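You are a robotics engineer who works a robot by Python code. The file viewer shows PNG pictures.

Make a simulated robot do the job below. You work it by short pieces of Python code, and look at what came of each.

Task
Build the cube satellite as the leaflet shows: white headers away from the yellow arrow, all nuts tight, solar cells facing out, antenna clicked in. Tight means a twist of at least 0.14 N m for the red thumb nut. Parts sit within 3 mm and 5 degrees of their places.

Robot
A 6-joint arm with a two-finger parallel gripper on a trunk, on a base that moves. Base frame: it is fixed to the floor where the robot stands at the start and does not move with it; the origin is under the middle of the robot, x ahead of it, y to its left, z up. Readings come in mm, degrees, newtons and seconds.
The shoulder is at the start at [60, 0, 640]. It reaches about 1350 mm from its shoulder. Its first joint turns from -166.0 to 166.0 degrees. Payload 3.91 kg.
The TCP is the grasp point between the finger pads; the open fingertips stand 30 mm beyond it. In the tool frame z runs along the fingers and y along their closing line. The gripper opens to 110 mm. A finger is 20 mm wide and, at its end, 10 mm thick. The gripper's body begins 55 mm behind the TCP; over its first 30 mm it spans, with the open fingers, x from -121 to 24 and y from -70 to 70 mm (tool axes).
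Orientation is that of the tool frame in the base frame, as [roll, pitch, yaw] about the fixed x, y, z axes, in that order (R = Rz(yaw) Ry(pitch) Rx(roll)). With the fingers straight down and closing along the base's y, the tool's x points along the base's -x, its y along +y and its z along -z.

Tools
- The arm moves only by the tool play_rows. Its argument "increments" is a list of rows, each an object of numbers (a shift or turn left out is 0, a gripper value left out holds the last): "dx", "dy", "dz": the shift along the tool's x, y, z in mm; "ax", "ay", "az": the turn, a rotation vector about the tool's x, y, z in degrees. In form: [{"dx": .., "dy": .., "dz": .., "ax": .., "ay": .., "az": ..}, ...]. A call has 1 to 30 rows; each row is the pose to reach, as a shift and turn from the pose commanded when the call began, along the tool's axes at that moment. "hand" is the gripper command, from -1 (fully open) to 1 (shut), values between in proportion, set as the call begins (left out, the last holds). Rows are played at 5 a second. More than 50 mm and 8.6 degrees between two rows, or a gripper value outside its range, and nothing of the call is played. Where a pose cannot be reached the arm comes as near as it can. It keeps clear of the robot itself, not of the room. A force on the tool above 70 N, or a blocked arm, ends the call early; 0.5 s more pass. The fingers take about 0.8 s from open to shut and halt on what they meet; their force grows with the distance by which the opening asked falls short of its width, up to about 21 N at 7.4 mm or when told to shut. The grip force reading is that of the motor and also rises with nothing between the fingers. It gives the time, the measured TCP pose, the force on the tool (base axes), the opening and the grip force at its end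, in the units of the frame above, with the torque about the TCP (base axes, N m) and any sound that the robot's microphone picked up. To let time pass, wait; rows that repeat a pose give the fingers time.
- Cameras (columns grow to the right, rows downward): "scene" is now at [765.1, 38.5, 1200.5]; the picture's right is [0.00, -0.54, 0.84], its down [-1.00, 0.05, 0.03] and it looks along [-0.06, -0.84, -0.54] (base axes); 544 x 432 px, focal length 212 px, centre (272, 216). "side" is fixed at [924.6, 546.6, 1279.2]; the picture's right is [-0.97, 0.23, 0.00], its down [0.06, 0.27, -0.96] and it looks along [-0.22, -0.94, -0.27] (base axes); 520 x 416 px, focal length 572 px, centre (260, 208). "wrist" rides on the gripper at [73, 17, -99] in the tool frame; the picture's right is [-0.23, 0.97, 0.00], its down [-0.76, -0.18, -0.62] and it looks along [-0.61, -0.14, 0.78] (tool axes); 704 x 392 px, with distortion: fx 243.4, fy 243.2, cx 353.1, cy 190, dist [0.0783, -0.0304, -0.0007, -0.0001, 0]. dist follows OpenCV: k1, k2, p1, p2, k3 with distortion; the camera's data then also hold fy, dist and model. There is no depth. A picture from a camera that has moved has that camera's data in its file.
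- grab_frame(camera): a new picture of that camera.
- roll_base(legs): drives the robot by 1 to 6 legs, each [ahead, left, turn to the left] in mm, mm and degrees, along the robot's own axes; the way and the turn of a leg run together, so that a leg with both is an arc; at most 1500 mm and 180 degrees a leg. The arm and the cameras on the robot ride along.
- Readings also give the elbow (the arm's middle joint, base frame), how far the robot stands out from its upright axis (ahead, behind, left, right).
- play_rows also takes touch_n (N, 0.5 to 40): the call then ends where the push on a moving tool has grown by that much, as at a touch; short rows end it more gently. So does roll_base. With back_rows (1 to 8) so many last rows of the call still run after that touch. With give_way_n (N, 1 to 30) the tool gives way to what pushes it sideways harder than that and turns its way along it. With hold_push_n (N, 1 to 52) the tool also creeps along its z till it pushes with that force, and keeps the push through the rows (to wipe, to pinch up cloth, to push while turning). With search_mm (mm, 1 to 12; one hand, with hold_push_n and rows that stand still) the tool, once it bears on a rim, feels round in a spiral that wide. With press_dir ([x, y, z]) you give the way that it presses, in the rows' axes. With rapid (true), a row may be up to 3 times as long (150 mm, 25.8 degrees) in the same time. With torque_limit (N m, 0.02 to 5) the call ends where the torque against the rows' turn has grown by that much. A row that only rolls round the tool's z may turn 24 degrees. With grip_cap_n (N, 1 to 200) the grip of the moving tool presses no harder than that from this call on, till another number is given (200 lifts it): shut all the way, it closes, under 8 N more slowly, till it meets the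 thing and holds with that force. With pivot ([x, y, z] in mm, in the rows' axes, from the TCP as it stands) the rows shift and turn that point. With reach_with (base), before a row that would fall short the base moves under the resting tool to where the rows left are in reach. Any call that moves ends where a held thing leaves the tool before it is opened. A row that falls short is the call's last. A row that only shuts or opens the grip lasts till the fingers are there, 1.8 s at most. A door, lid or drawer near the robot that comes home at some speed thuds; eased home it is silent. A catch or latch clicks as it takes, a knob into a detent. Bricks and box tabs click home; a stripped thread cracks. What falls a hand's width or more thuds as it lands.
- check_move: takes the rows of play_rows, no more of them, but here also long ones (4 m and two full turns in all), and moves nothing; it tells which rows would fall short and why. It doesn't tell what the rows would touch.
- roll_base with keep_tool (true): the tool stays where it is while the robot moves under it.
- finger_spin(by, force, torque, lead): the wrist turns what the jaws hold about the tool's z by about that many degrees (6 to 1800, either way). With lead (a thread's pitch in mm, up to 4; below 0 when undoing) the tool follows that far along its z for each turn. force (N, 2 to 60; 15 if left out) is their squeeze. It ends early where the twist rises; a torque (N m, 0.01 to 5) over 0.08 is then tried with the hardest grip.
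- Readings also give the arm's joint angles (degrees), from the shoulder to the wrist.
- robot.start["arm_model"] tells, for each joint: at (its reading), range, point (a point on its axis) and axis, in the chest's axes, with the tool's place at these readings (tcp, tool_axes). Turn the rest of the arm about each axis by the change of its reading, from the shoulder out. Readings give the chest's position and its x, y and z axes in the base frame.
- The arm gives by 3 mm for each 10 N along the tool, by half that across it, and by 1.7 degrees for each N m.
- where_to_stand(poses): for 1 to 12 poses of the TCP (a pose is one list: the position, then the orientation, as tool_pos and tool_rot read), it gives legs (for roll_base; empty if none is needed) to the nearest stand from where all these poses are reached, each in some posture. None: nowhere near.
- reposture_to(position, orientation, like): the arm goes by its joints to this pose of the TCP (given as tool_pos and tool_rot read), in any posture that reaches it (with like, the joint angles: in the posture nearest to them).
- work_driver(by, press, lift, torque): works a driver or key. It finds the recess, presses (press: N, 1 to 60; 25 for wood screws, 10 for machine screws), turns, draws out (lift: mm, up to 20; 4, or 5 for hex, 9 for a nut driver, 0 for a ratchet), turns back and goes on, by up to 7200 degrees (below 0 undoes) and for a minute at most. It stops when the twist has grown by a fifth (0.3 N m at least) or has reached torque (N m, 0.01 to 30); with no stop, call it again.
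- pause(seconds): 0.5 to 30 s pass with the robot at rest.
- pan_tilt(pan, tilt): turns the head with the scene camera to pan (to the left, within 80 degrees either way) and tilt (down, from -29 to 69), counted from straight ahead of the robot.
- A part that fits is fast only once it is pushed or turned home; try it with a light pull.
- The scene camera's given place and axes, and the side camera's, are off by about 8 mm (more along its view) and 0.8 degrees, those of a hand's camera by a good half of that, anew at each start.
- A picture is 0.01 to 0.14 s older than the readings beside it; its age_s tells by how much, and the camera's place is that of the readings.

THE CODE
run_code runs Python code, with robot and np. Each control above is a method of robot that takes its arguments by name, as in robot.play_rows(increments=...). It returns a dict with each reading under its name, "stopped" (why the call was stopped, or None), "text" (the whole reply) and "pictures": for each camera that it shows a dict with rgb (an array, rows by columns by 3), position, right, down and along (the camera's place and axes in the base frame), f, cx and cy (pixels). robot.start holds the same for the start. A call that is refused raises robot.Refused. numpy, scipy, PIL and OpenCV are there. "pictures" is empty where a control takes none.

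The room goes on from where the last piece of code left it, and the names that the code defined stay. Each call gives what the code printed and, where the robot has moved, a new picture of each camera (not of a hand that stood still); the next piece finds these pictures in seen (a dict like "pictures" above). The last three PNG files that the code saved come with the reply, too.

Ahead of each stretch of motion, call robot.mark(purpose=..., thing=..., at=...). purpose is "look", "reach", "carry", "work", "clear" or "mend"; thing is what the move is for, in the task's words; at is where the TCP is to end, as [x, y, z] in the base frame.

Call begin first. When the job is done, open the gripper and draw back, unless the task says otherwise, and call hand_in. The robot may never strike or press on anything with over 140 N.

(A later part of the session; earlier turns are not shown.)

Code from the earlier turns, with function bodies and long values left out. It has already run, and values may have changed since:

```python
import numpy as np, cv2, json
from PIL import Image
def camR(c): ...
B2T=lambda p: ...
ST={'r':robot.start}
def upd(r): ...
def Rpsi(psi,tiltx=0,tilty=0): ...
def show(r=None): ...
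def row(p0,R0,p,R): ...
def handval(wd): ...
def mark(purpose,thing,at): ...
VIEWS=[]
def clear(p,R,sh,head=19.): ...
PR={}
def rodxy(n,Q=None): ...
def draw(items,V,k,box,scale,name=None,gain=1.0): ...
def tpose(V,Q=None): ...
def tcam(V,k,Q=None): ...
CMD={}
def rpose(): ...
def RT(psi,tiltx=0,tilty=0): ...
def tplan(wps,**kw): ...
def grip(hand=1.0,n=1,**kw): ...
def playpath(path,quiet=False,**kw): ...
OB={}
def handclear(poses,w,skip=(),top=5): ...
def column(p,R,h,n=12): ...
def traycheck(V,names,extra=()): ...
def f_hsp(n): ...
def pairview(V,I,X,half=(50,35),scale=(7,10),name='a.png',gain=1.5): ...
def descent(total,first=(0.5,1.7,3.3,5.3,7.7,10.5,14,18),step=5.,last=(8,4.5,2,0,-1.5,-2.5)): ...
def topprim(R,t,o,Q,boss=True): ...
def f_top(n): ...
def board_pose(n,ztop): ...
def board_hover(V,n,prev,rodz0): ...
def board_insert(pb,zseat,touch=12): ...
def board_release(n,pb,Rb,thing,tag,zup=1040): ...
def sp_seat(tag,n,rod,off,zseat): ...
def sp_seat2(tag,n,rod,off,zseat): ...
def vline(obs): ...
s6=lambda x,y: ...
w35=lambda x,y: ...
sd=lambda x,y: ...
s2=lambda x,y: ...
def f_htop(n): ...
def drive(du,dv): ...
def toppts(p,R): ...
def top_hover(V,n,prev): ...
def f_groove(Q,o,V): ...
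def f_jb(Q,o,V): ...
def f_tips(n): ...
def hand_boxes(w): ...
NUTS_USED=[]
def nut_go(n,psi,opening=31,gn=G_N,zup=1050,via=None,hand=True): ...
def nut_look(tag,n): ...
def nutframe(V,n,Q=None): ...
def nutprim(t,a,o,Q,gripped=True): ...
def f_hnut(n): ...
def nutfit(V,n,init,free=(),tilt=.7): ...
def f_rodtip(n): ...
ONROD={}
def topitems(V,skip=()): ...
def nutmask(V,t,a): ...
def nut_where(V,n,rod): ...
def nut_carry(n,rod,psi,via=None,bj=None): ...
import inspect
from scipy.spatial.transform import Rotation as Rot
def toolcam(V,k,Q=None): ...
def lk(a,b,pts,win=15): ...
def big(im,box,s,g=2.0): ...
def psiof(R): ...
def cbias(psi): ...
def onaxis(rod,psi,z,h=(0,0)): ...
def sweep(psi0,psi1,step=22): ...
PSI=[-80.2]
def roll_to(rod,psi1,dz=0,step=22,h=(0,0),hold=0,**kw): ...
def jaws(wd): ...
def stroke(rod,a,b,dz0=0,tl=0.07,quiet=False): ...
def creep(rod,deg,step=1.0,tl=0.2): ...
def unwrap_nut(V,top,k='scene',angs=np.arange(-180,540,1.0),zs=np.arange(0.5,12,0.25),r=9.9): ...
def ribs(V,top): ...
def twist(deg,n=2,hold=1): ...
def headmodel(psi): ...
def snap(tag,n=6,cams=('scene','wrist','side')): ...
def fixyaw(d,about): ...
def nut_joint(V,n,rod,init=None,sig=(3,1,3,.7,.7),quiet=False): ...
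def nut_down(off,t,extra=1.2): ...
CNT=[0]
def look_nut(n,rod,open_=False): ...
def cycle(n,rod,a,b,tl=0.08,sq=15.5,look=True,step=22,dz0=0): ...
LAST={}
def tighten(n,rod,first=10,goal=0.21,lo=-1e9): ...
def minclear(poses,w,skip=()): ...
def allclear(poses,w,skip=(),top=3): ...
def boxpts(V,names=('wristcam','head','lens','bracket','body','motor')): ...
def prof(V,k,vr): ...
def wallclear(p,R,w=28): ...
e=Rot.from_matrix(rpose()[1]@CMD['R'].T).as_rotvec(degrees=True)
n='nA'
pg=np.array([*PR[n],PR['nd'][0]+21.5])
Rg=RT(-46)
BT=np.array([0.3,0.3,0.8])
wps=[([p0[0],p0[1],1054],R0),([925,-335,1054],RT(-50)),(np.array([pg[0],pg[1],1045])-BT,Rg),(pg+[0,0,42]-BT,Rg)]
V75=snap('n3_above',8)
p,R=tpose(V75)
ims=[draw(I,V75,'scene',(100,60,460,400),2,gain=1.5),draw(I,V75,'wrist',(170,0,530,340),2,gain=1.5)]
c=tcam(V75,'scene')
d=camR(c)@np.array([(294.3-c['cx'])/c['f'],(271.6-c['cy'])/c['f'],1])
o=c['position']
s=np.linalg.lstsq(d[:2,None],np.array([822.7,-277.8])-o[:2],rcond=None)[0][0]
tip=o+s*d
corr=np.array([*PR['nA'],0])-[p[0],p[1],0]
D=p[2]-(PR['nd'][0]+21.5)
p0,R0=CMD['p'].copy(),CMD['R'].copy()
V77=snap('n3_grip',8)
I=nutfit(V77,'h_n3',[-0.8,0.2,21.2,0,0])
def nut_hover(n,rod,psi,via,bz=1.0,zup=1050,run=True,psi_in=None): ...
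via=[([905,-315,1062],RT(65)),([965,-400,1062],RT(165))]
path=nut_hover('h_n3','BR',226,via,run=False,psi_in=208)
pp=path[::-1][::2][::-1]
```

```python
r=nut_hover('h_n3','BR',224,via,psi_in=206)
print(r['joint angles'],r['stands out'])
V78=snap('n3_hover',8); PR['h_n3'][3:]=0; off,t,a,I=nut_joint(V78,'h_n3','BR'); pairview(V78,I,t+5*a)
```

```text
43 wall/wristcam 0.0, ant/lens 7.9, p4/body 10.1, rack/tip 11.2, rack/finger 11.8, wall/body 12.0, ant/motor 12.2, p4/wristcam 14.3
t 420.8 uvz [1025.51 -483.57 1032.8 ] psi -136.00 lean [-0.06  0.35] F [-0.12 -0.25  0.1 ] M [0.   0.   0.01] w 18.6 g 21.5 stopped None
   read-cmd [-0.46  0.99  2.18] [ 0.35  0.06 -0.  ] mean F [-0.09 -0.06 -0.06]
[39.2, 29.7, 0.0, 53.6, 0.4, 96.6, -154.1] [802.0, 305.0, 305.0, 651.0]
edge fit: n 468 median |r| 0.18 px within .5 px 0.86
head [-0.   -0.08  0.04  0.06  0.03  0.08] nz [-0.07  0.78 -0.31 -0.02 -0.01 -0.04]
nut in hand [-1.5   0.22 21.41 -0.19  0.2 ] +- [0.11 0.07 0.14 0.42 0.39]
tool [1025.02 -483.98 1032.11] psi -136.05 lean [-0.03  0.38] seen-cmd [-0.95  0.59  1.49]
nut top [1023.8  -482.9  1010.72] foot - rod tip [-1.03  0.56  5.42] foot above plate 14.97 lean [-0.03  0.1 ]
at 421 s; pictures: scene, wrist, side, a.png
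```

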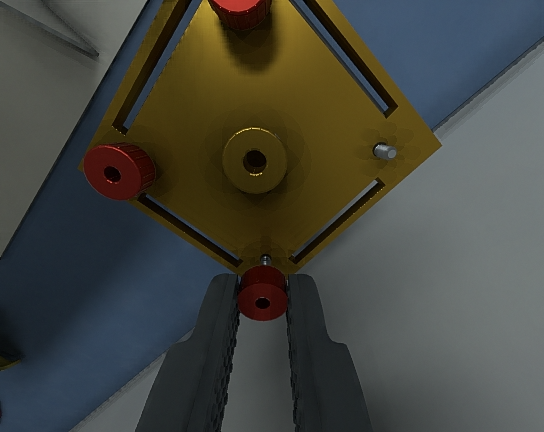

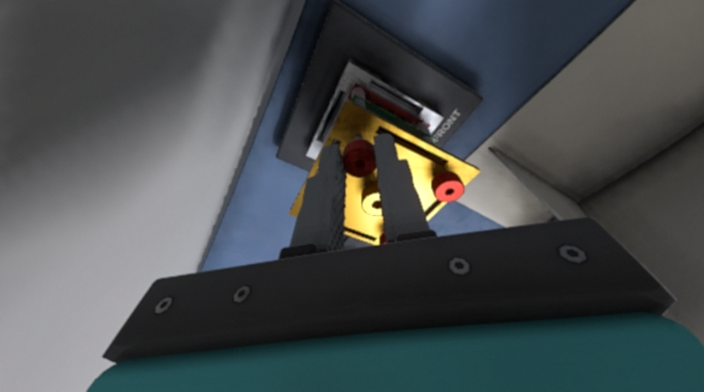

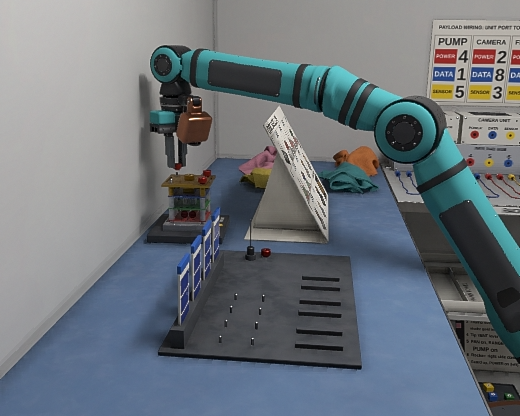

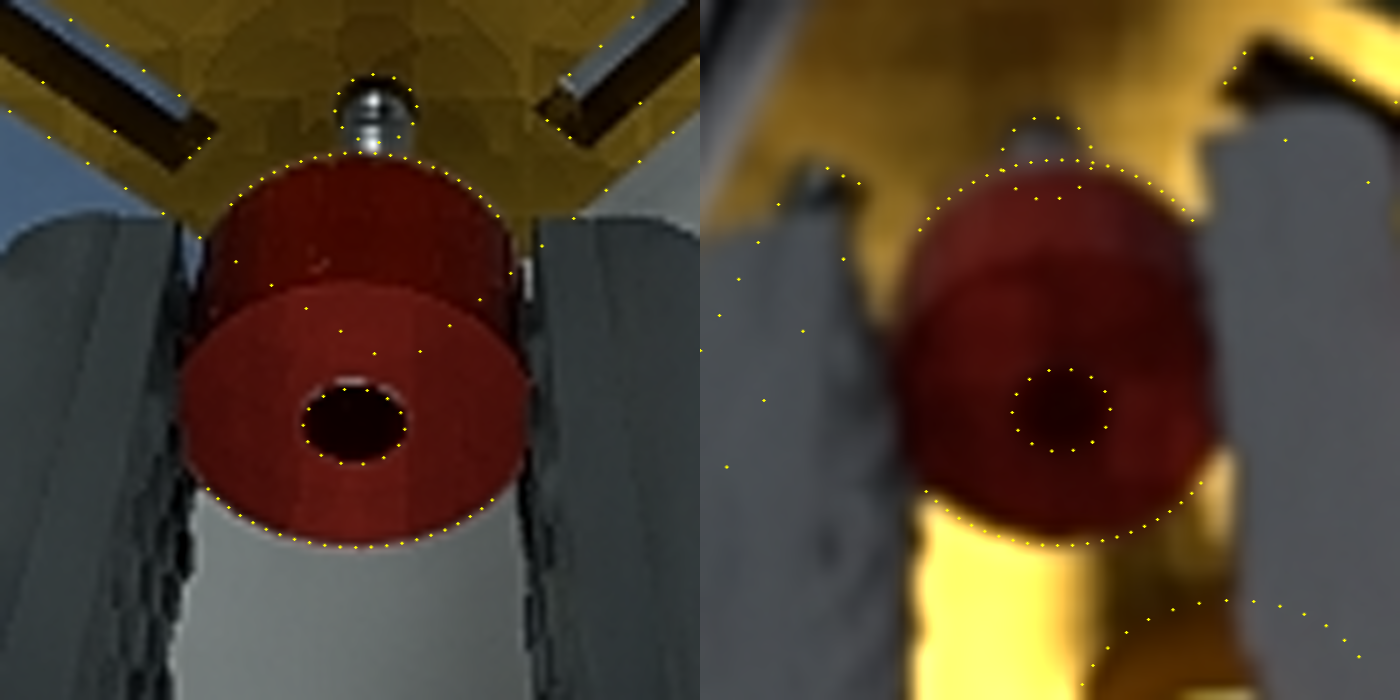

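```python
r=nut_down(off,t)
V79=snap('n3_on',8); off,t,a,I=nut_joint(V79,'h_n3','BR'); pairview(V79,I,t+5*a)
im=prof(V78,'wrist',(-460,-380)); im2=prof(V78,'wrist',(-750,-600)); im3=prof(V78,'scene',(-380,-280)); Image.fromarray(np.vstack([i for i in (im,im2,im3) if i is not None])).save('b.png')
```

```text
t 423.0 uvz [1026.22 -485.02 1020.9 ] psi -136.00 lean [-0.06  0.35] F [0.11 1.52 3.8 ] M [ 0.02  0.02 -0.01] w 18.4 g 21.2 stopped None
   read-cmd [-0.78  0.1   3.5 ] [ 0.35  0.06 -0.  ] mean F None
edge fit: n 406 median |r| 0.19 px within .5 px 0.89
head [0.03 0.55 0.02 0.11 0.03 0.13] nz [ 0.13  1.13 -0.49  0.01 -0.02 -0.03]
nut in hand [-1.81  0.19 21.45 -0.25  1.13] +- [0.1  0.07 0.15 0.43 0.38]
tool [1026.07 -484.54 1020.21] psi -136.06 lean [-0.01  0.41] seen-cmd [-0.92  0.58  2.8 ]
nut top [1024.68 -483.22  998.76] foot - rod tip [ 0.01  0.07 -6.53] foot above plate 3.03 lean [ 0.6  -0.58]
n3_hover wrist (-460, -380) cam u,z [1065. 1128.] n 40 [(1077.5, 0.044, 1.77), (1083.0, 0.064, 4.18), (1089.75, 0.089, 0.24), (1096.25, 0.113, 4.1), (1098.5, 0.121, 2.73), (1104.5, 0.143, 4.68), (1109.75, 0.162, 1.84), (1114.25, 0.179, 0.71), (1119.75, 0.199, 0.33), (1123.0, 0.211, 0.59), (1125.75, 0.221, 0.43), (1128.0, 0.229, 0.42), (1131.75, 0.243, 0.24), (1133.5, 0.249, 0.17), (1136.5, 0.26, 0.11), (1139.25, 0.27, 0.1), (1141.5, 0.278, 0.1), (1143.0, 0.284, 0.16), (1144.5, 0.289, 0.1), (1146.0, 0.295, 0.14), (1149.0, 0.306, 0.27)]
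n3_hover wrist not seen
n3_hover scene (-380, -280) cam u,z [ 982. 1071.] n 50 [(1077.75, 0.441, 0.43), (1080.75, 0.455, 0.45), (1085.0, 0.475, 0.18), (1087.25, 0.485, 0.15), (1089.75, 0.496, 0.26), (1092.75, 0.51, 0.62), (1095.5, 0.523, 6.33), (1097.0, 0.53, 3.78), (1100.0, 0.544, 9.99), (1101.75, 0.552, 0.77), (1104.75, 0.565, 1.1), (1106.75, 0.575, 1.76), (1109.0, 0.585, 2.65), (1113.25, 0.605, 2.62), (1115.75, 0.616, 0.16), (1117.5, 0.624, 0.2), (1120.25, 0.637, 0.19), (1122.75, 0.648, 0.18), (1129.75, 0.681, 0.1), (1138.5, 0.721, 0.15), (1145.25, 0.752, 0.09)]
at 423 s; pictures: scene, wrist, side, a.png, b.png
```

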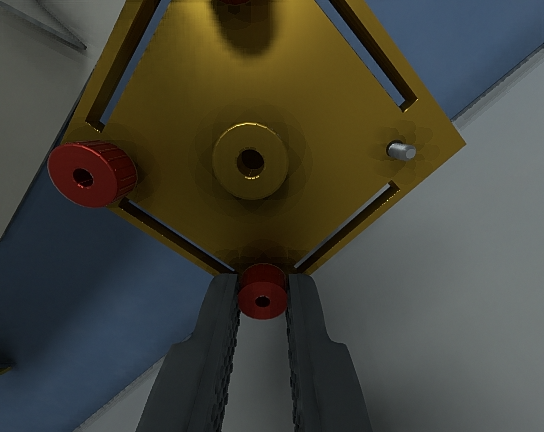

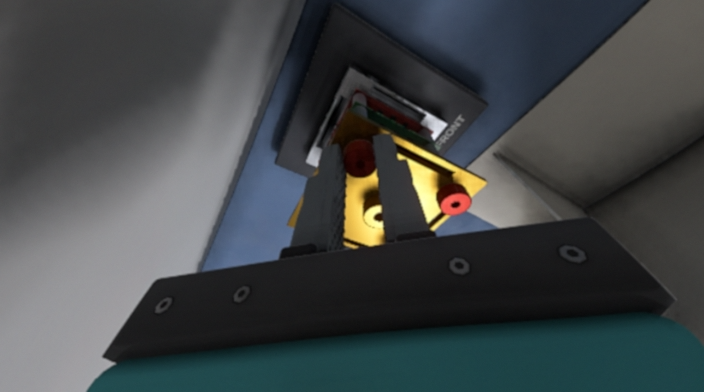

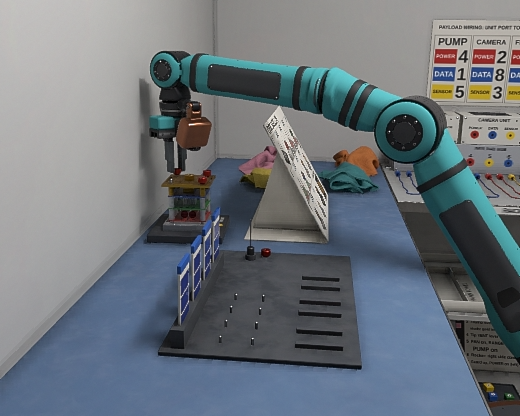

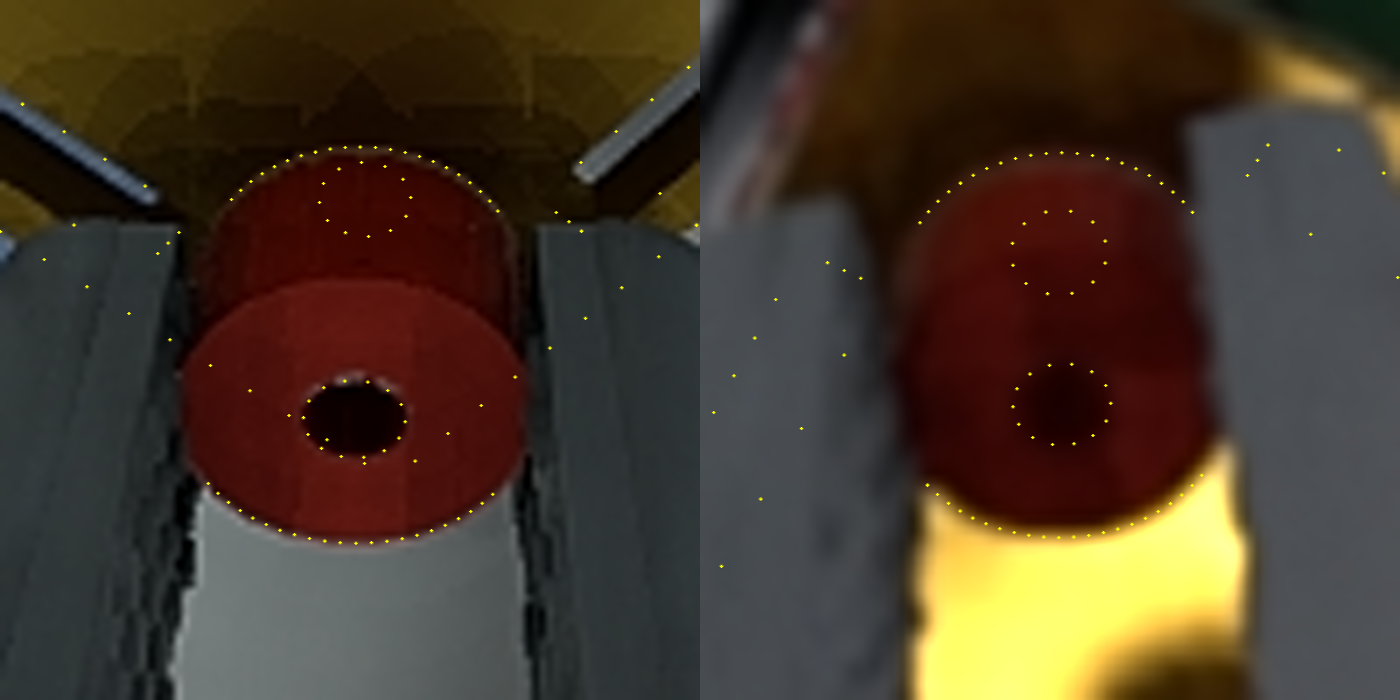

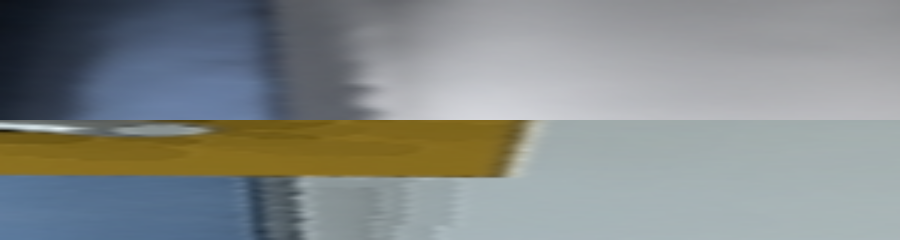

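```python
OB['wall'][:,0]=1103
CB=[np.array([-0.8,0.4]),np.array([-0.8,0.4])]
def roll2(rod,psi1,wd,dz=0,step=22,**kw):
    ps=sweep(PSI[0],psi1,step); z0=CMD['p'][2]; s=(np.array(ps)-PSI[0])/(psi1-PSI[0])
    path=[(CMD['p'].copy(),CMD['R'].copy())]+[onaxis(rod,p_,z0+dz*s_) for p_,s_ in zip(ps,s)]
    r=playpath(path,hand=handval(wd) if wd>0 else 1.0,quiet=True,**kw)
    q=psiof(CMD['R']); lo,hi=sorted([PSI[0],psi1]); PSI[0]=q+360*np.round(((lo+hi)/2-q)/360)
    return r
TURN={}
def cycle2(n,rod,a,b,sq=15.5,dz0=0,look=True,tl=0.2):
    r=roll2(rod,a,27,dz=dz0,torque_limit=0.3)
    if r['stopped']: show(r); return r,None
    z=None; s=''
    if look:
        CNT[0]+=1; V=snap('%s_k%d'%(n,CNT[0]),4,cams=('scene','wrist'))
        import io,contextlib
        with contextlib.redirect_stdout(io.StringIO()): off,t,ax,I=nut_joint(V,n,rod,sig=(3,3,3,.7,.7),quiet=True)
        z=t[2]; s='top %.2f inhand %s'%(z,np.round(PR[n][:3],1)); LAST.update(V=V,t=t,I=I); VIEWS.pop()
    r=roll2(rod,b,sq,dz=-0.8*(a-b)/360,torque_limit=tl); TURN[n]=TURN.get(n,0)+a-PSI[0]
    print('t %.1f'%r['t'],s,'| total %.0f'%TURN[n],'w',r['width'],'g',r['grasp_force'],'F',np.round(B2T(r['contact_force']),1),'Mz',r['moment'][2],r['stopped'] or '')
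    return r,z
mark('work','red thumb nut',[*rodxy('BR'),1014.0])
r=roll_to('BR',160,dz=-0.15,h=PR['h_n3'][:2],torque_limit=0.15); TURN['h_n3']=64; print(r['stands out'])
if not r['stopped']:
    PR['h_n3'][:3]=[0,0,18.5]
    r,z=cycle2('h_n3','BR',227,160,dz0=-1.7)
    for i in range(2):
        if not r['stopped']: r,z=cycle2('h_n3','BR',227,160)
pairview(LAST['V'],LAST['I'],LAST['t']-[0,0,5])
```

```text
t 424.6 uvz [1024.23 -486.02 1020.6 ] psi 160.10 lean [0.14 0.38] F [-2.77 -0.85  6.3 ] M [-0.03  0.12  0.01] w 18.4 g 21.4 stopped None
   read-cmd [-0.95 -0.42  3.35] [ 0.38 -0.14  0.1 ] mean F None
[838.0, 305.0, 305.0, 623.0]
t 429.4 top 998.65 inhand [-0.3  0.5 17.8] | total 131 w 18.8 g 8.2 F [-2.7 -2.4 -0.3] Mz 0.06 
t 433.4 top 998.51 inhand [ 0.3  0.1 18. ] | total 198 w 19.0 g 9.8 F [-1.2  0.8  1.9] Mz 0.03 
t 437.2 top 998.33 inhand [ 0.3  0.2 18.1] | total 265 w 19.3 g 9.8 F [-1.3  2.4  2.7] Mz 0.02
at 437 s; pictures: scene, wrist, side, a.png
```

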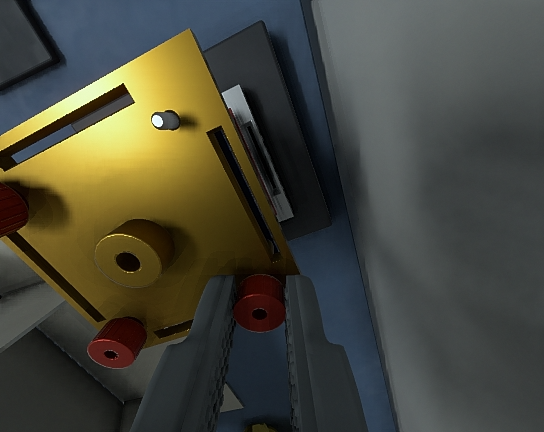

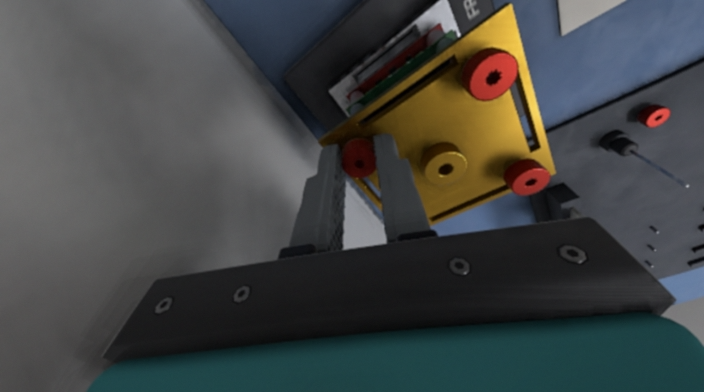

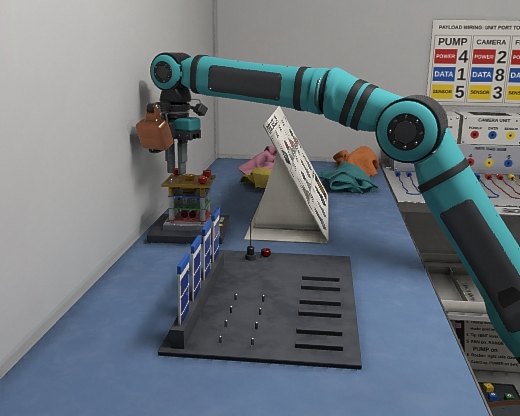

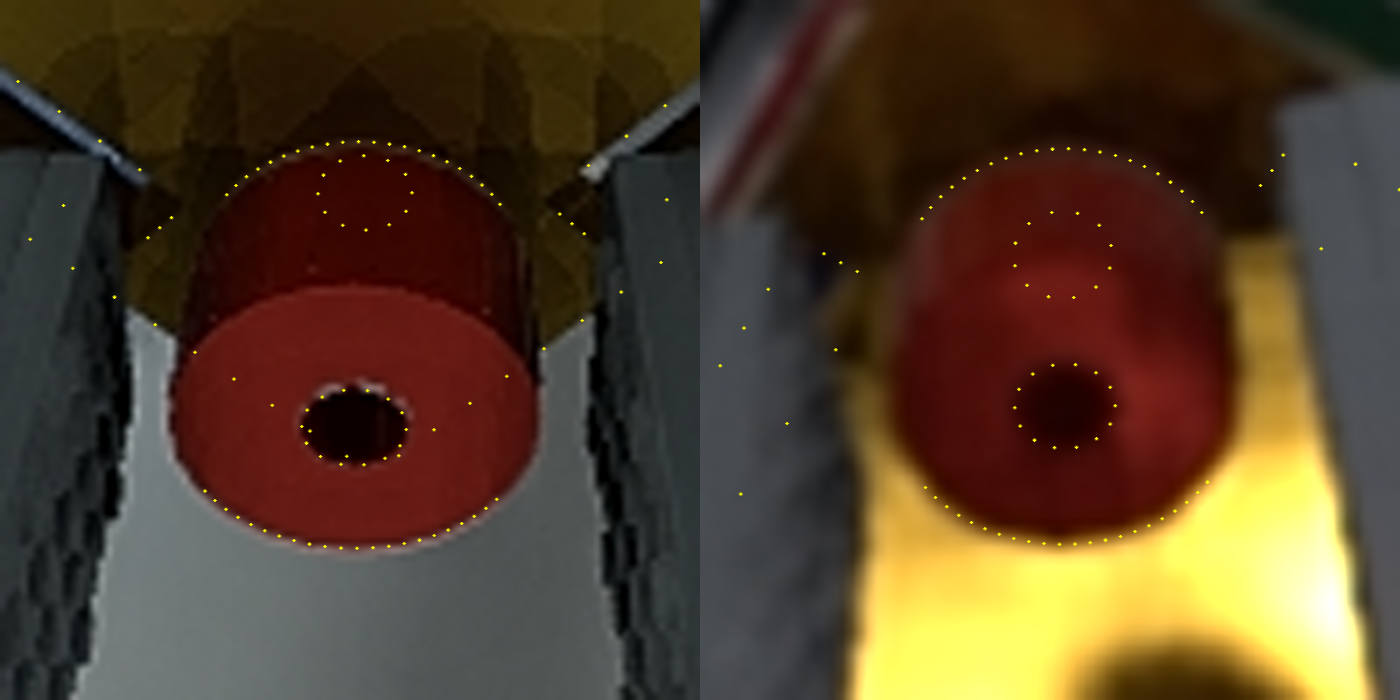

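```python
for i in range(9):
    r,z=cycle2('h_n3','BR',228,159,look=(i%2==0))
    if r['stopped']: break
```

```text
t 441.1 top 998.18 inhand [ 0.2  0.7 17.3] | total 334 w 19.5 g 10.1 F [-3.3 -1.5  0.2] Mz 0.05 
t 445.1  | total 403 w 19.5 g 9.8 F [-1.9  1.  -0.7] Mz 0.05 
t 449.0 top 997.88 inhand [-0.5 -0.2 17.6] | total 472 w 19.2 g 10.1 F [-2.6 -1.3 -0.1] Mz 0.01 
t 453.0  | total 541 w 19.3 g 10.4 F [-1.7  2.3  1.3] Mz 0.02 
t 457.0 top 998.41 inhand [-0.2  0.6 17.9] | total 610 w 19.0 g 9.4 F [-3.6 -3.3  1.5] Mz 0.02 
t 461.5  | total 679 w 18.6 g 7.9 F [-3.3 -2.1  1.5] Mz 0.02 
t 466.2 top 997.30 inhand [ 0.  -0.5 17.8] | total 748 w 18.5 g 7.3 F [2.7 1.4 0.2] Mz 0.03 
t 470.1  | total 817 w 19.2 g 9.8 F [ 1.4 -0.  -0.1] Mz -0.02 
t 474.0 top 996.98 inhand [-0.3 -0.1 18. ] | total 886 w 19.0 g 9.9 F [-3.7 -1.3  2.1] Mz 0.03
at 474 s; pictures: scene, wrist, side
```

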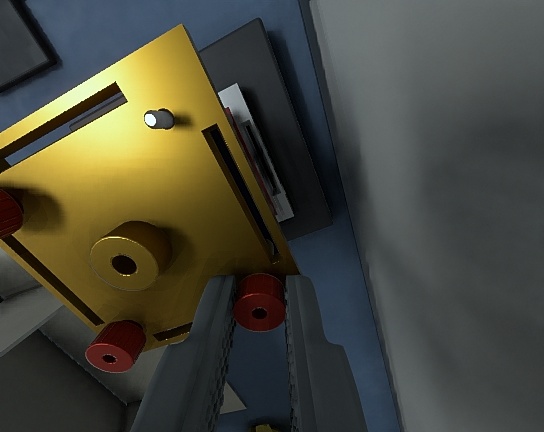

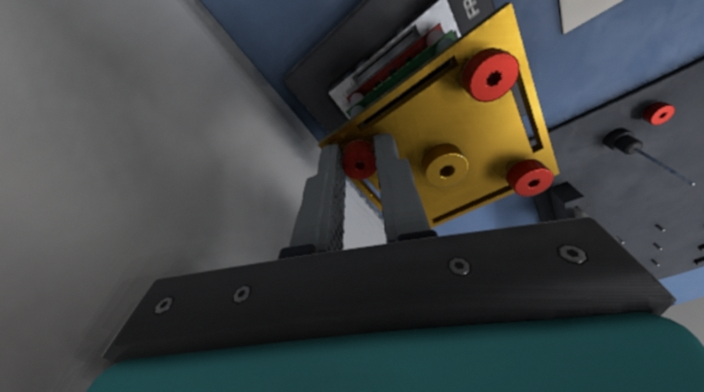

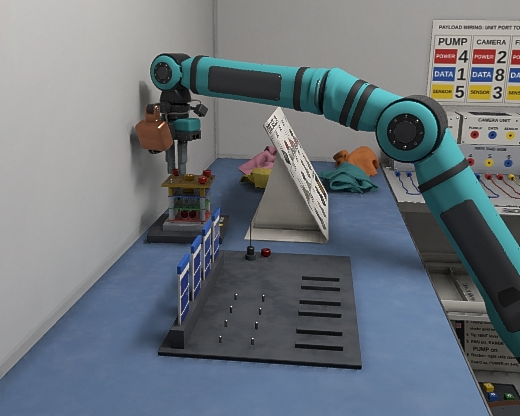

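```python
CB=[np.array([-0.6,0.4]),np.array([-0.6,0.4])]
for i in range(7):
    r,z=cycle2('h_n3','BR',228,159,look=(i%3==0))
    if r['stopped'] or r['moment'][2]>0.09: break
if not r['stopped'] and r['moment'][2]<=0.09: r,z=cycle2('h_n3','BR',228,159,sq=-1,tl=0.25)
```

```text
t 478.1 top 996.86 inhand [ 0.4 -0.1 17.7] | total 955 w 19.1 g 10.6 F [3.2 1.  2.2] Mz 0.01 
t 482.0  | total 1024 w 19.1 g 10.2 F [-1.2  4.5  0.6] Mz 0.01 
t 486.4  | total 1093 w 19.4 g 11.0 F [-1.3  1.8 -0.2] Mz 0.02 
t 490.1 top 996.42 inhand [ 0.8  0.1 17. ] | total 1162 w 19.3 g 10.1 F [ 3.7  1.9 -1.1] Mz 0.02 
t 494.7  | total 1231 w 19.5 g 10.0 F [ 0.6 -2.1 -0.1] Mz 0.02 
t 498.8  | total 1300 w 18.9 g 9.4 F [-0.9  3.  -0.8] Mz 0.01 
t 502.7 top 995.95 inhand [ 0.7  0.3 17.1] | total 1369 w 19.0 g 7.9 F [-1.8  1.9 -0.4] Mz -0.02 
t 507.0 top 995.78 inhand [-0.1  0.4 17.4] | total 1438 w 18.7 g 20.5 F [ 3.8 -2.3  1.7] Mz 0.1
at 507 s; pictures: scene, wrist, side
```

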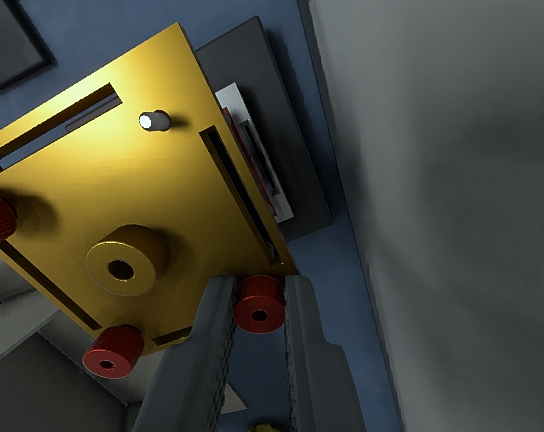

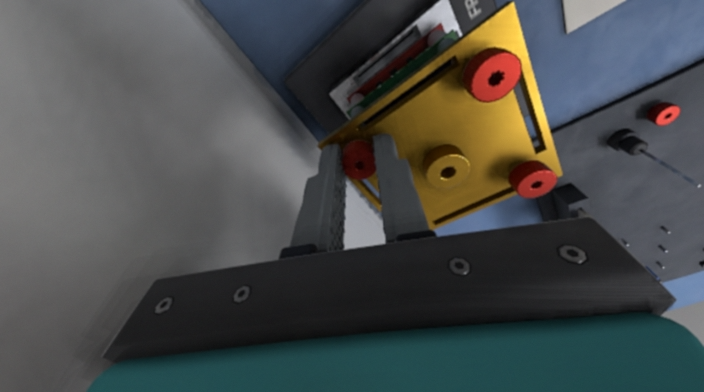

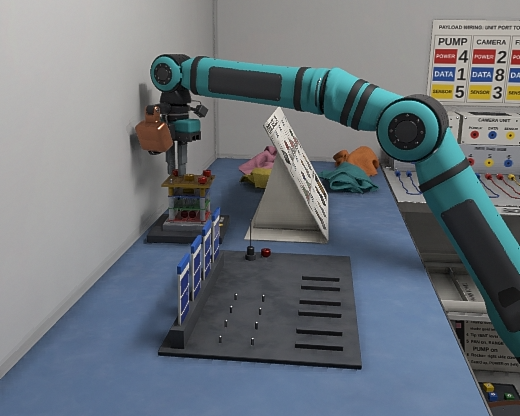

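```python
def final_stroke(n,rod,a,d):
    roll2(rod,a,27); r=roll2(rod,a-d,-1,step=7,dz=-0.1); TURN[n]+=d; show(r)
    V,(off,t,ax,I)=look_nut(n,rod); print('ribs',ribs(V,t),'psi',psiof(tpose(V)[1])); return r,V,t
r,V,t=final_stroke('h_n3','BR',216,42)
```

```text
t 511.5 uvz [1025.32 -484.27 1012.4 ] psi 174.30 lean [-0.15  0.52] F [-1.67 -0.36 -0.1 ] M [-0.05  0.02  0.19] w 18.4 g 20.6 stopped None
tool [1025.13 -483.21 1012.33] psi 174.22 lean [-0.12  0.54] seen-cmd [-0.29  0.63 -0.07]
nut top [1024.73 -483.06  995.6 ] foot - rod tip [-0.06  0.23 -9.7 ] foot above plate -0.14 lean [ 0.14 -0.55]
ribs (np.float64(13.084808025141598), np.float64(0.2653436580621098)) psi 174.22101853216827
at 511 s; pictures: scene, wrist, side
```

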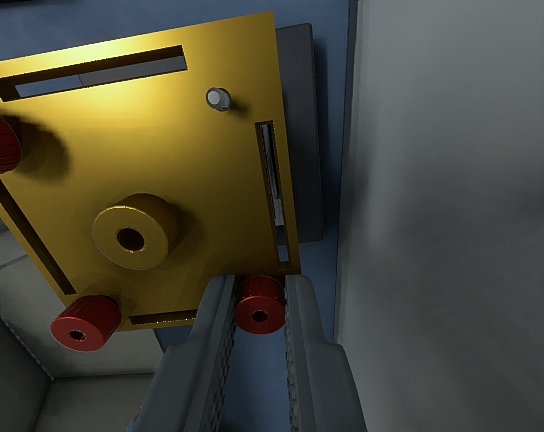

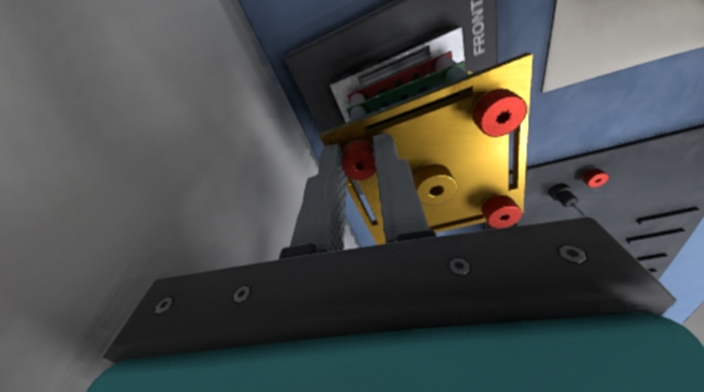

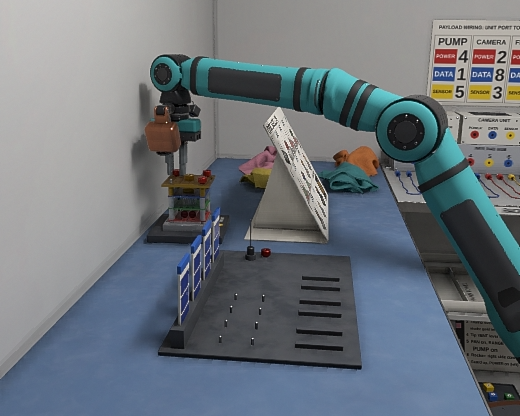

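```python
r=twist(10,n=3,hold=1); V,(off,t,ax,I)=look_nut('h_n3','BR'); print('ribs',ribs(V,t),'psi',psiof(tpose(V)[1]))
ONROD['BR']=995.7
OB['nutBR']=np.array([[rodxy('BR')[0]+10*np.cos(a),rodxy('BR')[1]+10*np.sin(a),z] for a in np.linspace(0,6.28,16) for z in (984,990,995.7)])
n='nB'
for psi,tl in ((-55,0),(-60,0),(-60,6),(-60,10)):
    R=RT(psi,0,tl); pg=np.array([*PR[n],PR['nd'][0]-5])-R@[0,0,23.5]; print(psi,tl,handclear(column(pg,R,160,33),28,skip=[n],top=6))
pg=np.array([*PR[n],PR['nd'][0]+18.5]); print(clear(pg,Rpsi(-58),B2T(ST['r']['chest position'])))
```

```text
t 512.4 uvz [1025.35 -484.05 1012.4 ] psi 164.50 lean [-0.39  0.11] F [ 0.96 -1.26 -0.6 ] M [ 0.01 -0.04  0.16] w 18.4 g 21.3 stopped None
tool [1025.2  -483.14 1012.38] psi 164.29 lean [-0.25  0.15] seen-cmd [-0.23  0.7  -0.02]
nut top [1024.67 -483.08  995.63] foot - rod tip [-0.15  0.33 -9.67] foot above plate -0.11 lean [-0.   -0.13]
ribs (np.float64(4.6947968444741495), np.float64(0.30968246913095326)) psi 164.29080512521205
-55 0 p4/wristcam 7.8, ant/body 9.1, ant/tip 15.5, ant/finger 18.6, leaflet/head 32.8, ant/wristcam 39.0
-60 0 ant/body 9.2, p4/wristcam 12.9, ant/tip 17.0, ant/finger 20.0, ant/wristcam 39.0, leaflet/head 41.0
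-60 6 ant/tip 16.6, ant/body 17.8, ant/finger 21.4, p4/wristcam 22.1, leaflet/head 36.5, ant/wristcam 38.6
-60 10 ant/tip 16.4, ant/finger 22.4, ant/body 23.5, p4/wristcam 31.1, leaflet/head 33.8, ant/wristcam 39.9
leaf  120 table  273 j4  107 j7  138 err 0.0
at 512 s; pictures: scene, wrist, side
```

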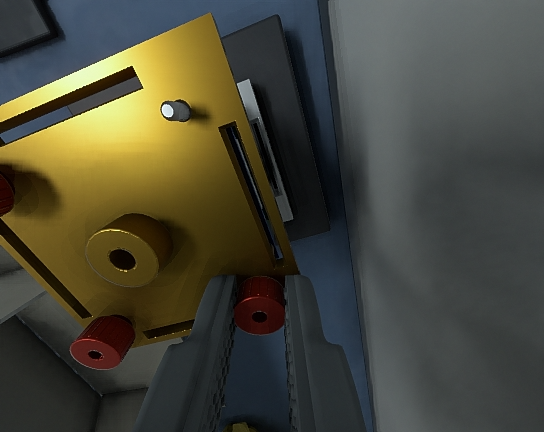

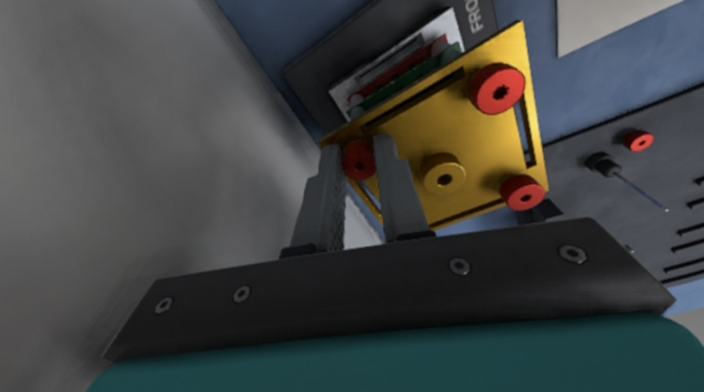

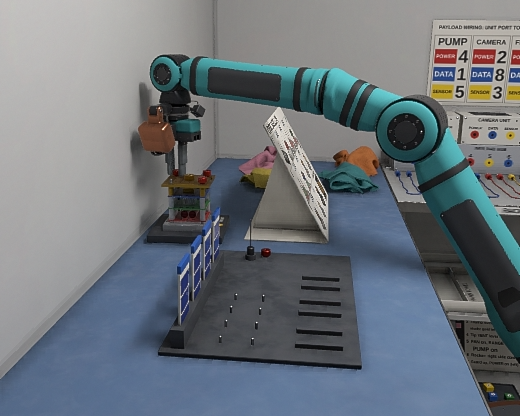

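```python
g=robot.grab_frame(camera='side'); print([k for k in g if k!='pictures'], g.get('moment'))
ms=[]
for i in range(3):
    r=upd(robot.pause(seconds=0.5)); ms.append(r['moment'])
print(ms, r['text'])
```

```text
['stopped', 'text', 'taken'] None
[[0.02, -0.09, 0.08], [0.01, -0.02, 0.02], [0.01, -0.04, 0.06]] t: 513.9
tool_pos: [811.9, -791.5, 1012.4]
tool_rot: [179.7, 0.0, -124.9]
contact_force: [1.2, -2.6, 0.8]
mean force: [1.1, -3.17, 0.25]
moment: [0.01, -0.04, 0.06]
width: 18.4
grasp_force: 20.5
joint angles: [39.0, 29.3, 0.0, 56.3, 0.0, 94.4, -94.2]
elbow: [388.4, -446.4, 1132.3]
robot x, y, heading: [64.0, -238.6, -0.1]
stands out: [835.0, 305.0, 305.0, 627.0]
chest position: [131.9, -241.7, 638.5]
chest axes: [[1.0, 0.0008, -0.0045], [-0.0008, 1.0, 0.0031], [0.0045, -0.0031, 1.0]]
head pan, tilt: [-0.1, 23.9]
at 514 s; pictures: scene, wrist, side
```

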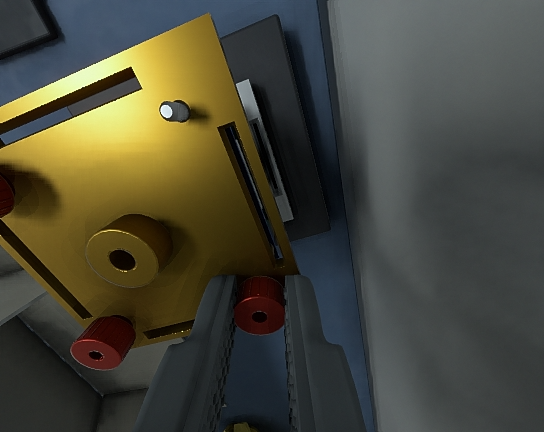

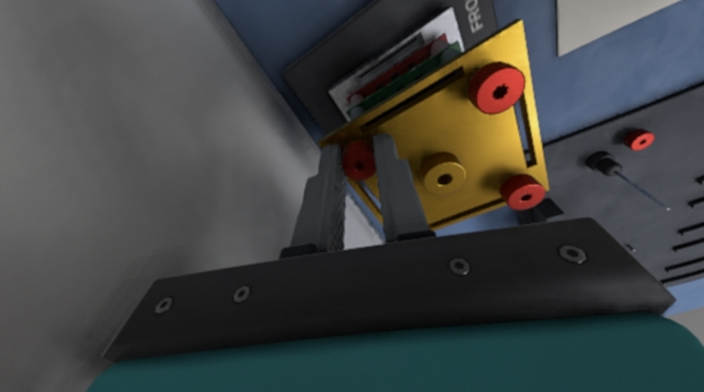

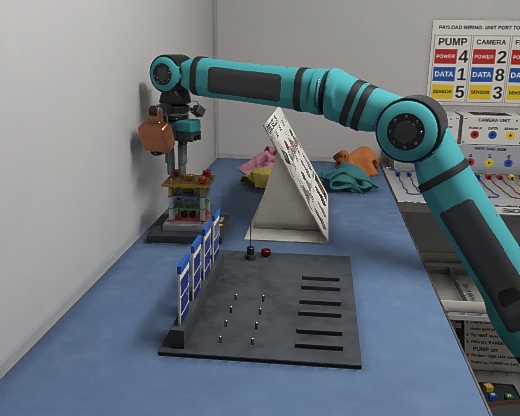

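```python
r=creep('BR',4,step=1.0,tl=0.17)
```

```text
t 515.8 turned 3.8 w 18.4 g 21.1 F [1.29 0.23 1.  ] M [0.03 0.   0.16] None
at 516 s; pictures: scene, wrist, side
```

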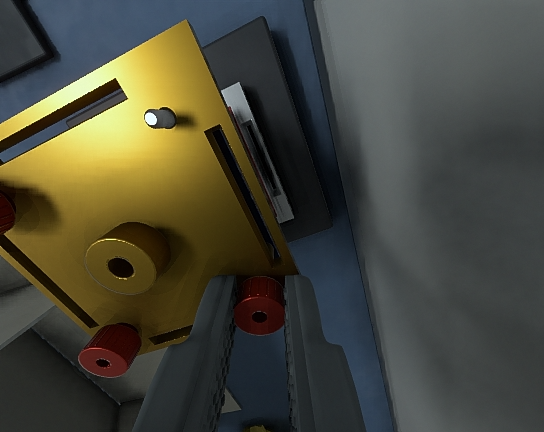

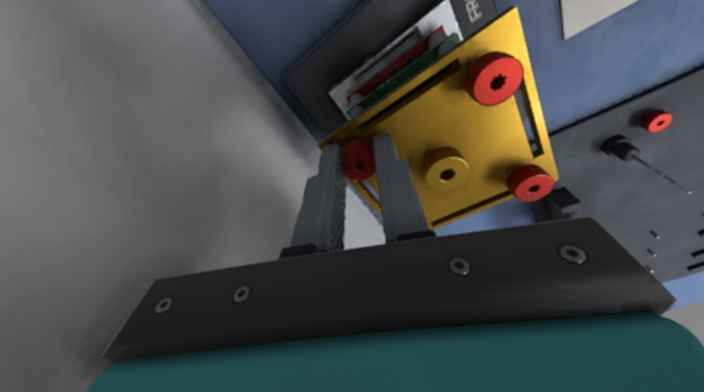

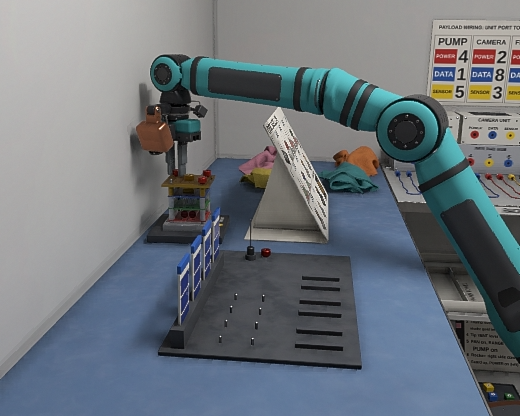

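```python
V,(off,t,ax,I)=look_nut('h_n3','BR'); print('ribs',ribs(V,t),'psi',psiof(tpose(V)[1]))
roll2('BR',200,27); r=jaws(-1); show(r)
V,(off,t,ax,I)=look_nut('h_n3','BR'); print('ribs',ribs(V,t),'psi',psiof(tpose(V)[1]))
r=creep('BR',32,step=2.0,tl=0.23)
V,(off,t,ax,I)=look_nut('h_n3','BR'); print('ribs',ribs(V,t),'psi',psiof(tpose(V)[1]))
```

```text
tool [1025.06 -483.21 1012.41] psi 160.20 lean [0.  0.4] seen-cmd [-0.36  0.63  0.02]
nut top [1024.72 -483.09  995.61] foot - rod tip [-0.12  0.33 -9.69] foot above plate -0.13 lean [-0.06 -0.1 ]
ribs (np.float64(17.78662942256597), np.float64(0.3777661284869522)) psi 160.19809694146272
t 517.7 uvz [1025.32 -484.27 1012.6 ] psi -160.00 lean [0.15 0.48] F [ 0.01 -0.95  0.9 ] M [ 0.08 -0.06 -0.04] w 18.3 g 20.9 stopped None
tool [1025.   -483.08 1012.49] psi -160.11 lean [0.08 0.43] seen-cmd [-0.42  0.76  0.1 ]
nut top [1024.65 -483.05  995.68] foot - rod tip [-0.08  0.33 -9.62] foot above plate -0.06 lean [ 0.35 -0.22]
ribs (np.float64(0.5436880809456293), np.float64(0.5148280222557001)) psi -160.11472391033433
t 520.6 turned 12.9 w 18.3 g 21.0 F [-2.02  0.04  0.1 ] M [-0.01 -0.01 -0.03] stopped in row 9: the torque grew by the amount asked; the commanded pose is now the measured one
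tool [1025.15 -483.26 1012.51] psi -173.07 lean [-0.21  0.28] seen-cmd [-0.27  0.58  0.14]
nut top [1024.73 -483.03  995.7 ] foot - rod tip [-0.1   0.31 -9.6 ] foot above plate -0.04 lean [-0.03 -0.4 ]
ribs (np.float64(10.471241636848038), np.float64(0.6527680091427474)) psi -173.06516263427724
at 521 s; pictures: scene, wrist, side
```

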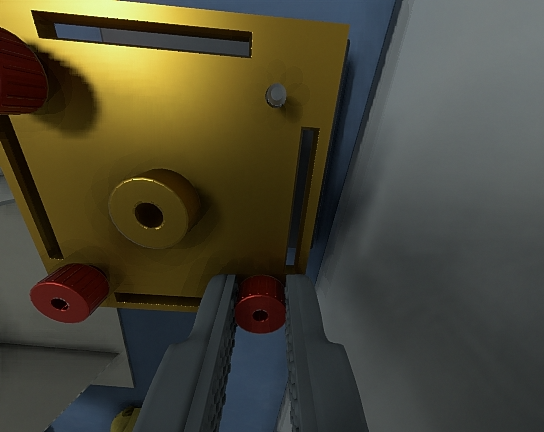

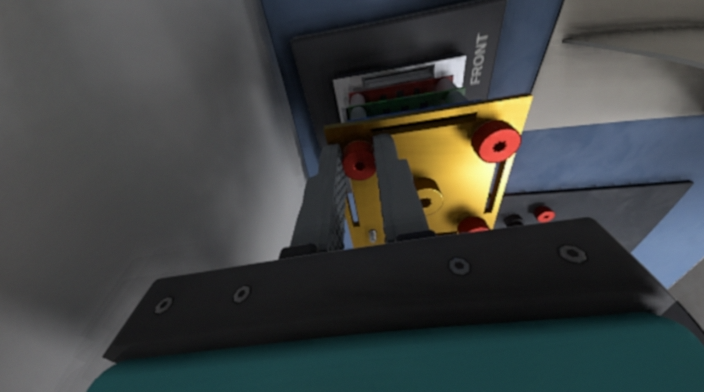

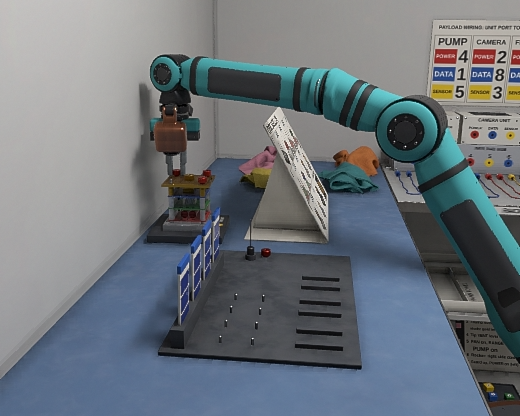

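```python
n='nB'; pg=np.array([*PR[n],PR['nd'][0]+18.5]); Rg=RT(-60); p0,R0=CMD['p'].copy(),CMD['R'].copy(); BT=np.array([-1.0,0.3,0.3])
def wps_nB(): 
    p0,R0=CMD['p'].copy(),CMD['R'].copy()
    return [([p0[0],p0[1],1054],R0),([965,-400,1058],RT(160)),([900,-315,1056],RT(65)),([815,-280,1040],RT(-45)),(pg+[0,0,100]-BT,Rg),(pg+[0,0,26]-BT,Rg)]
path=tplan(wps_nB(),v=40,blend=18,vend=5); print(len(path),handclear(path,28,skip=[n,'topj','nutBR','rodBR'],top=9))
print(np.round([[*p,psiof(R),wallclear(p,R)[0]] for p,R in path[::2]+path[-1:]]))
```

```text
40 wall/body 17.1, leaflet/head 18.0, ant/tip 19.4, p4/wristcam 24.9, ant/finger 25.1, ant/body 29.2, wall/wrist 30.7, nutFL/tip 31.7, wall/flange 35.2
[[1025. -484. 1020. -173.   14.]
 [1016. -471. 1055. -177.   25.]
 [ 981. -423. 1057.  167.   57.]
 [ 959. -393. 1058.  152.   56.]
 [ 949. -379. 1057.  136.   46.]
 [ 938. -365. 1057.  121.   43.]
 [ 927. -351. 1057.  105.   48.]
 [ 917. -337. 1057.   89.   58.]
 [ 906. -323. 1056.   74.   70.]
 [ 895. -313. 1055.   58.   88.]
 [ 883. -308. 1053.   43.  115.]
 [ 871. -303. 1050.   27.  149.]
 [ 859. -298. 1048.   11.  180.]
 [ 846. -293. 1046.   -4.  194.]
 [ 834. -288. 1044.  -20.  195.]
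 [ 822. -283. 1041.  -35.  188.]
 [ 807. -286. 1022.  -51.  190.]
 [ 795. -295.  980.  -60.  198.]
 [ 795. -295.  940.  -60.  198.]
 [ 795. -295.  920.  -60.  198.]
 [ 795. -295.  917.  -60.  198.]]
at 521 s; pictures: none, as the robot has not moved
```

```python
mark('clear','red thumb nut',CMD['p']+[0,0,40])
r=jaws(28); e=Rot.from_matrix(rpose()[1]@CMD['R'].T).as_rotvec(degrees=True); print(e)
fixyaw(float(np.clip(e[2]+0.1,-0.7,0.7)),CMD['p'])
mark('reach','red thumb nut',pg)
w_=wps_nB(); w_[2]=([900,-300,1056],RT(65)); w_[3]=([818,-268,1040],RT(-45))
path=tplan(w_,v=40,blend=18,vend=5); print(len(path),handclear(path,28,skip=[n,'topj','nutBR','rodBR'],top=6))
r=playpath(path+[path[-1]]*2)
V80=snap('n4_above',8); I=traycheck(V80,['nB']); p,R=tpose(V80); print('nut top in tool',R.T@(np.array([*PR[n],PR['nd'][0]])-p))
ims=[draw(I,V80,'scene',(100,60,460,400),2,gain=1.5),draw(I,V80,'wrist',(170,0,530,340),2,gain=1.5)]; Image.fromarray(np.hstack(ims)).save('a.png')
```

```text
[0.26 0.34 0.5 ]
40 wall/body 16.9, ant/tip 19.4, p4/wristcam 24.9, ant/finger 25.1, ant/body 29.2, leaflet/head 29.9
t 530.2 uvz [ 794.34 -294.75  919.1 ] psi -59.90 lean [-0.15  0.26] F [0.6 0.1 0.2] M [ 0.02 -0.02 -0.02] w 28.2 g 0.1 stopped None
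   read-cmd [-0.26  0.68  2.06] [0.26 0.15 0.1 ] mean F [ 0.08 -0.02 -0.41]
edge fit: n 51 median |r| 0.38 px within .5 px 0.59
tool [ 793.51 -294.69  918.99] psi -59.90 lean [-0.15  0.28] seen-cmd [-1.09  0.74  1.96] nz [-0.71  0.31 -0.49  0.01  0.01 -0.  ]
nut top in tool [-0.15  0.68 46.15]
at 530 s; pictures: scene, wrist, side, a.png
```

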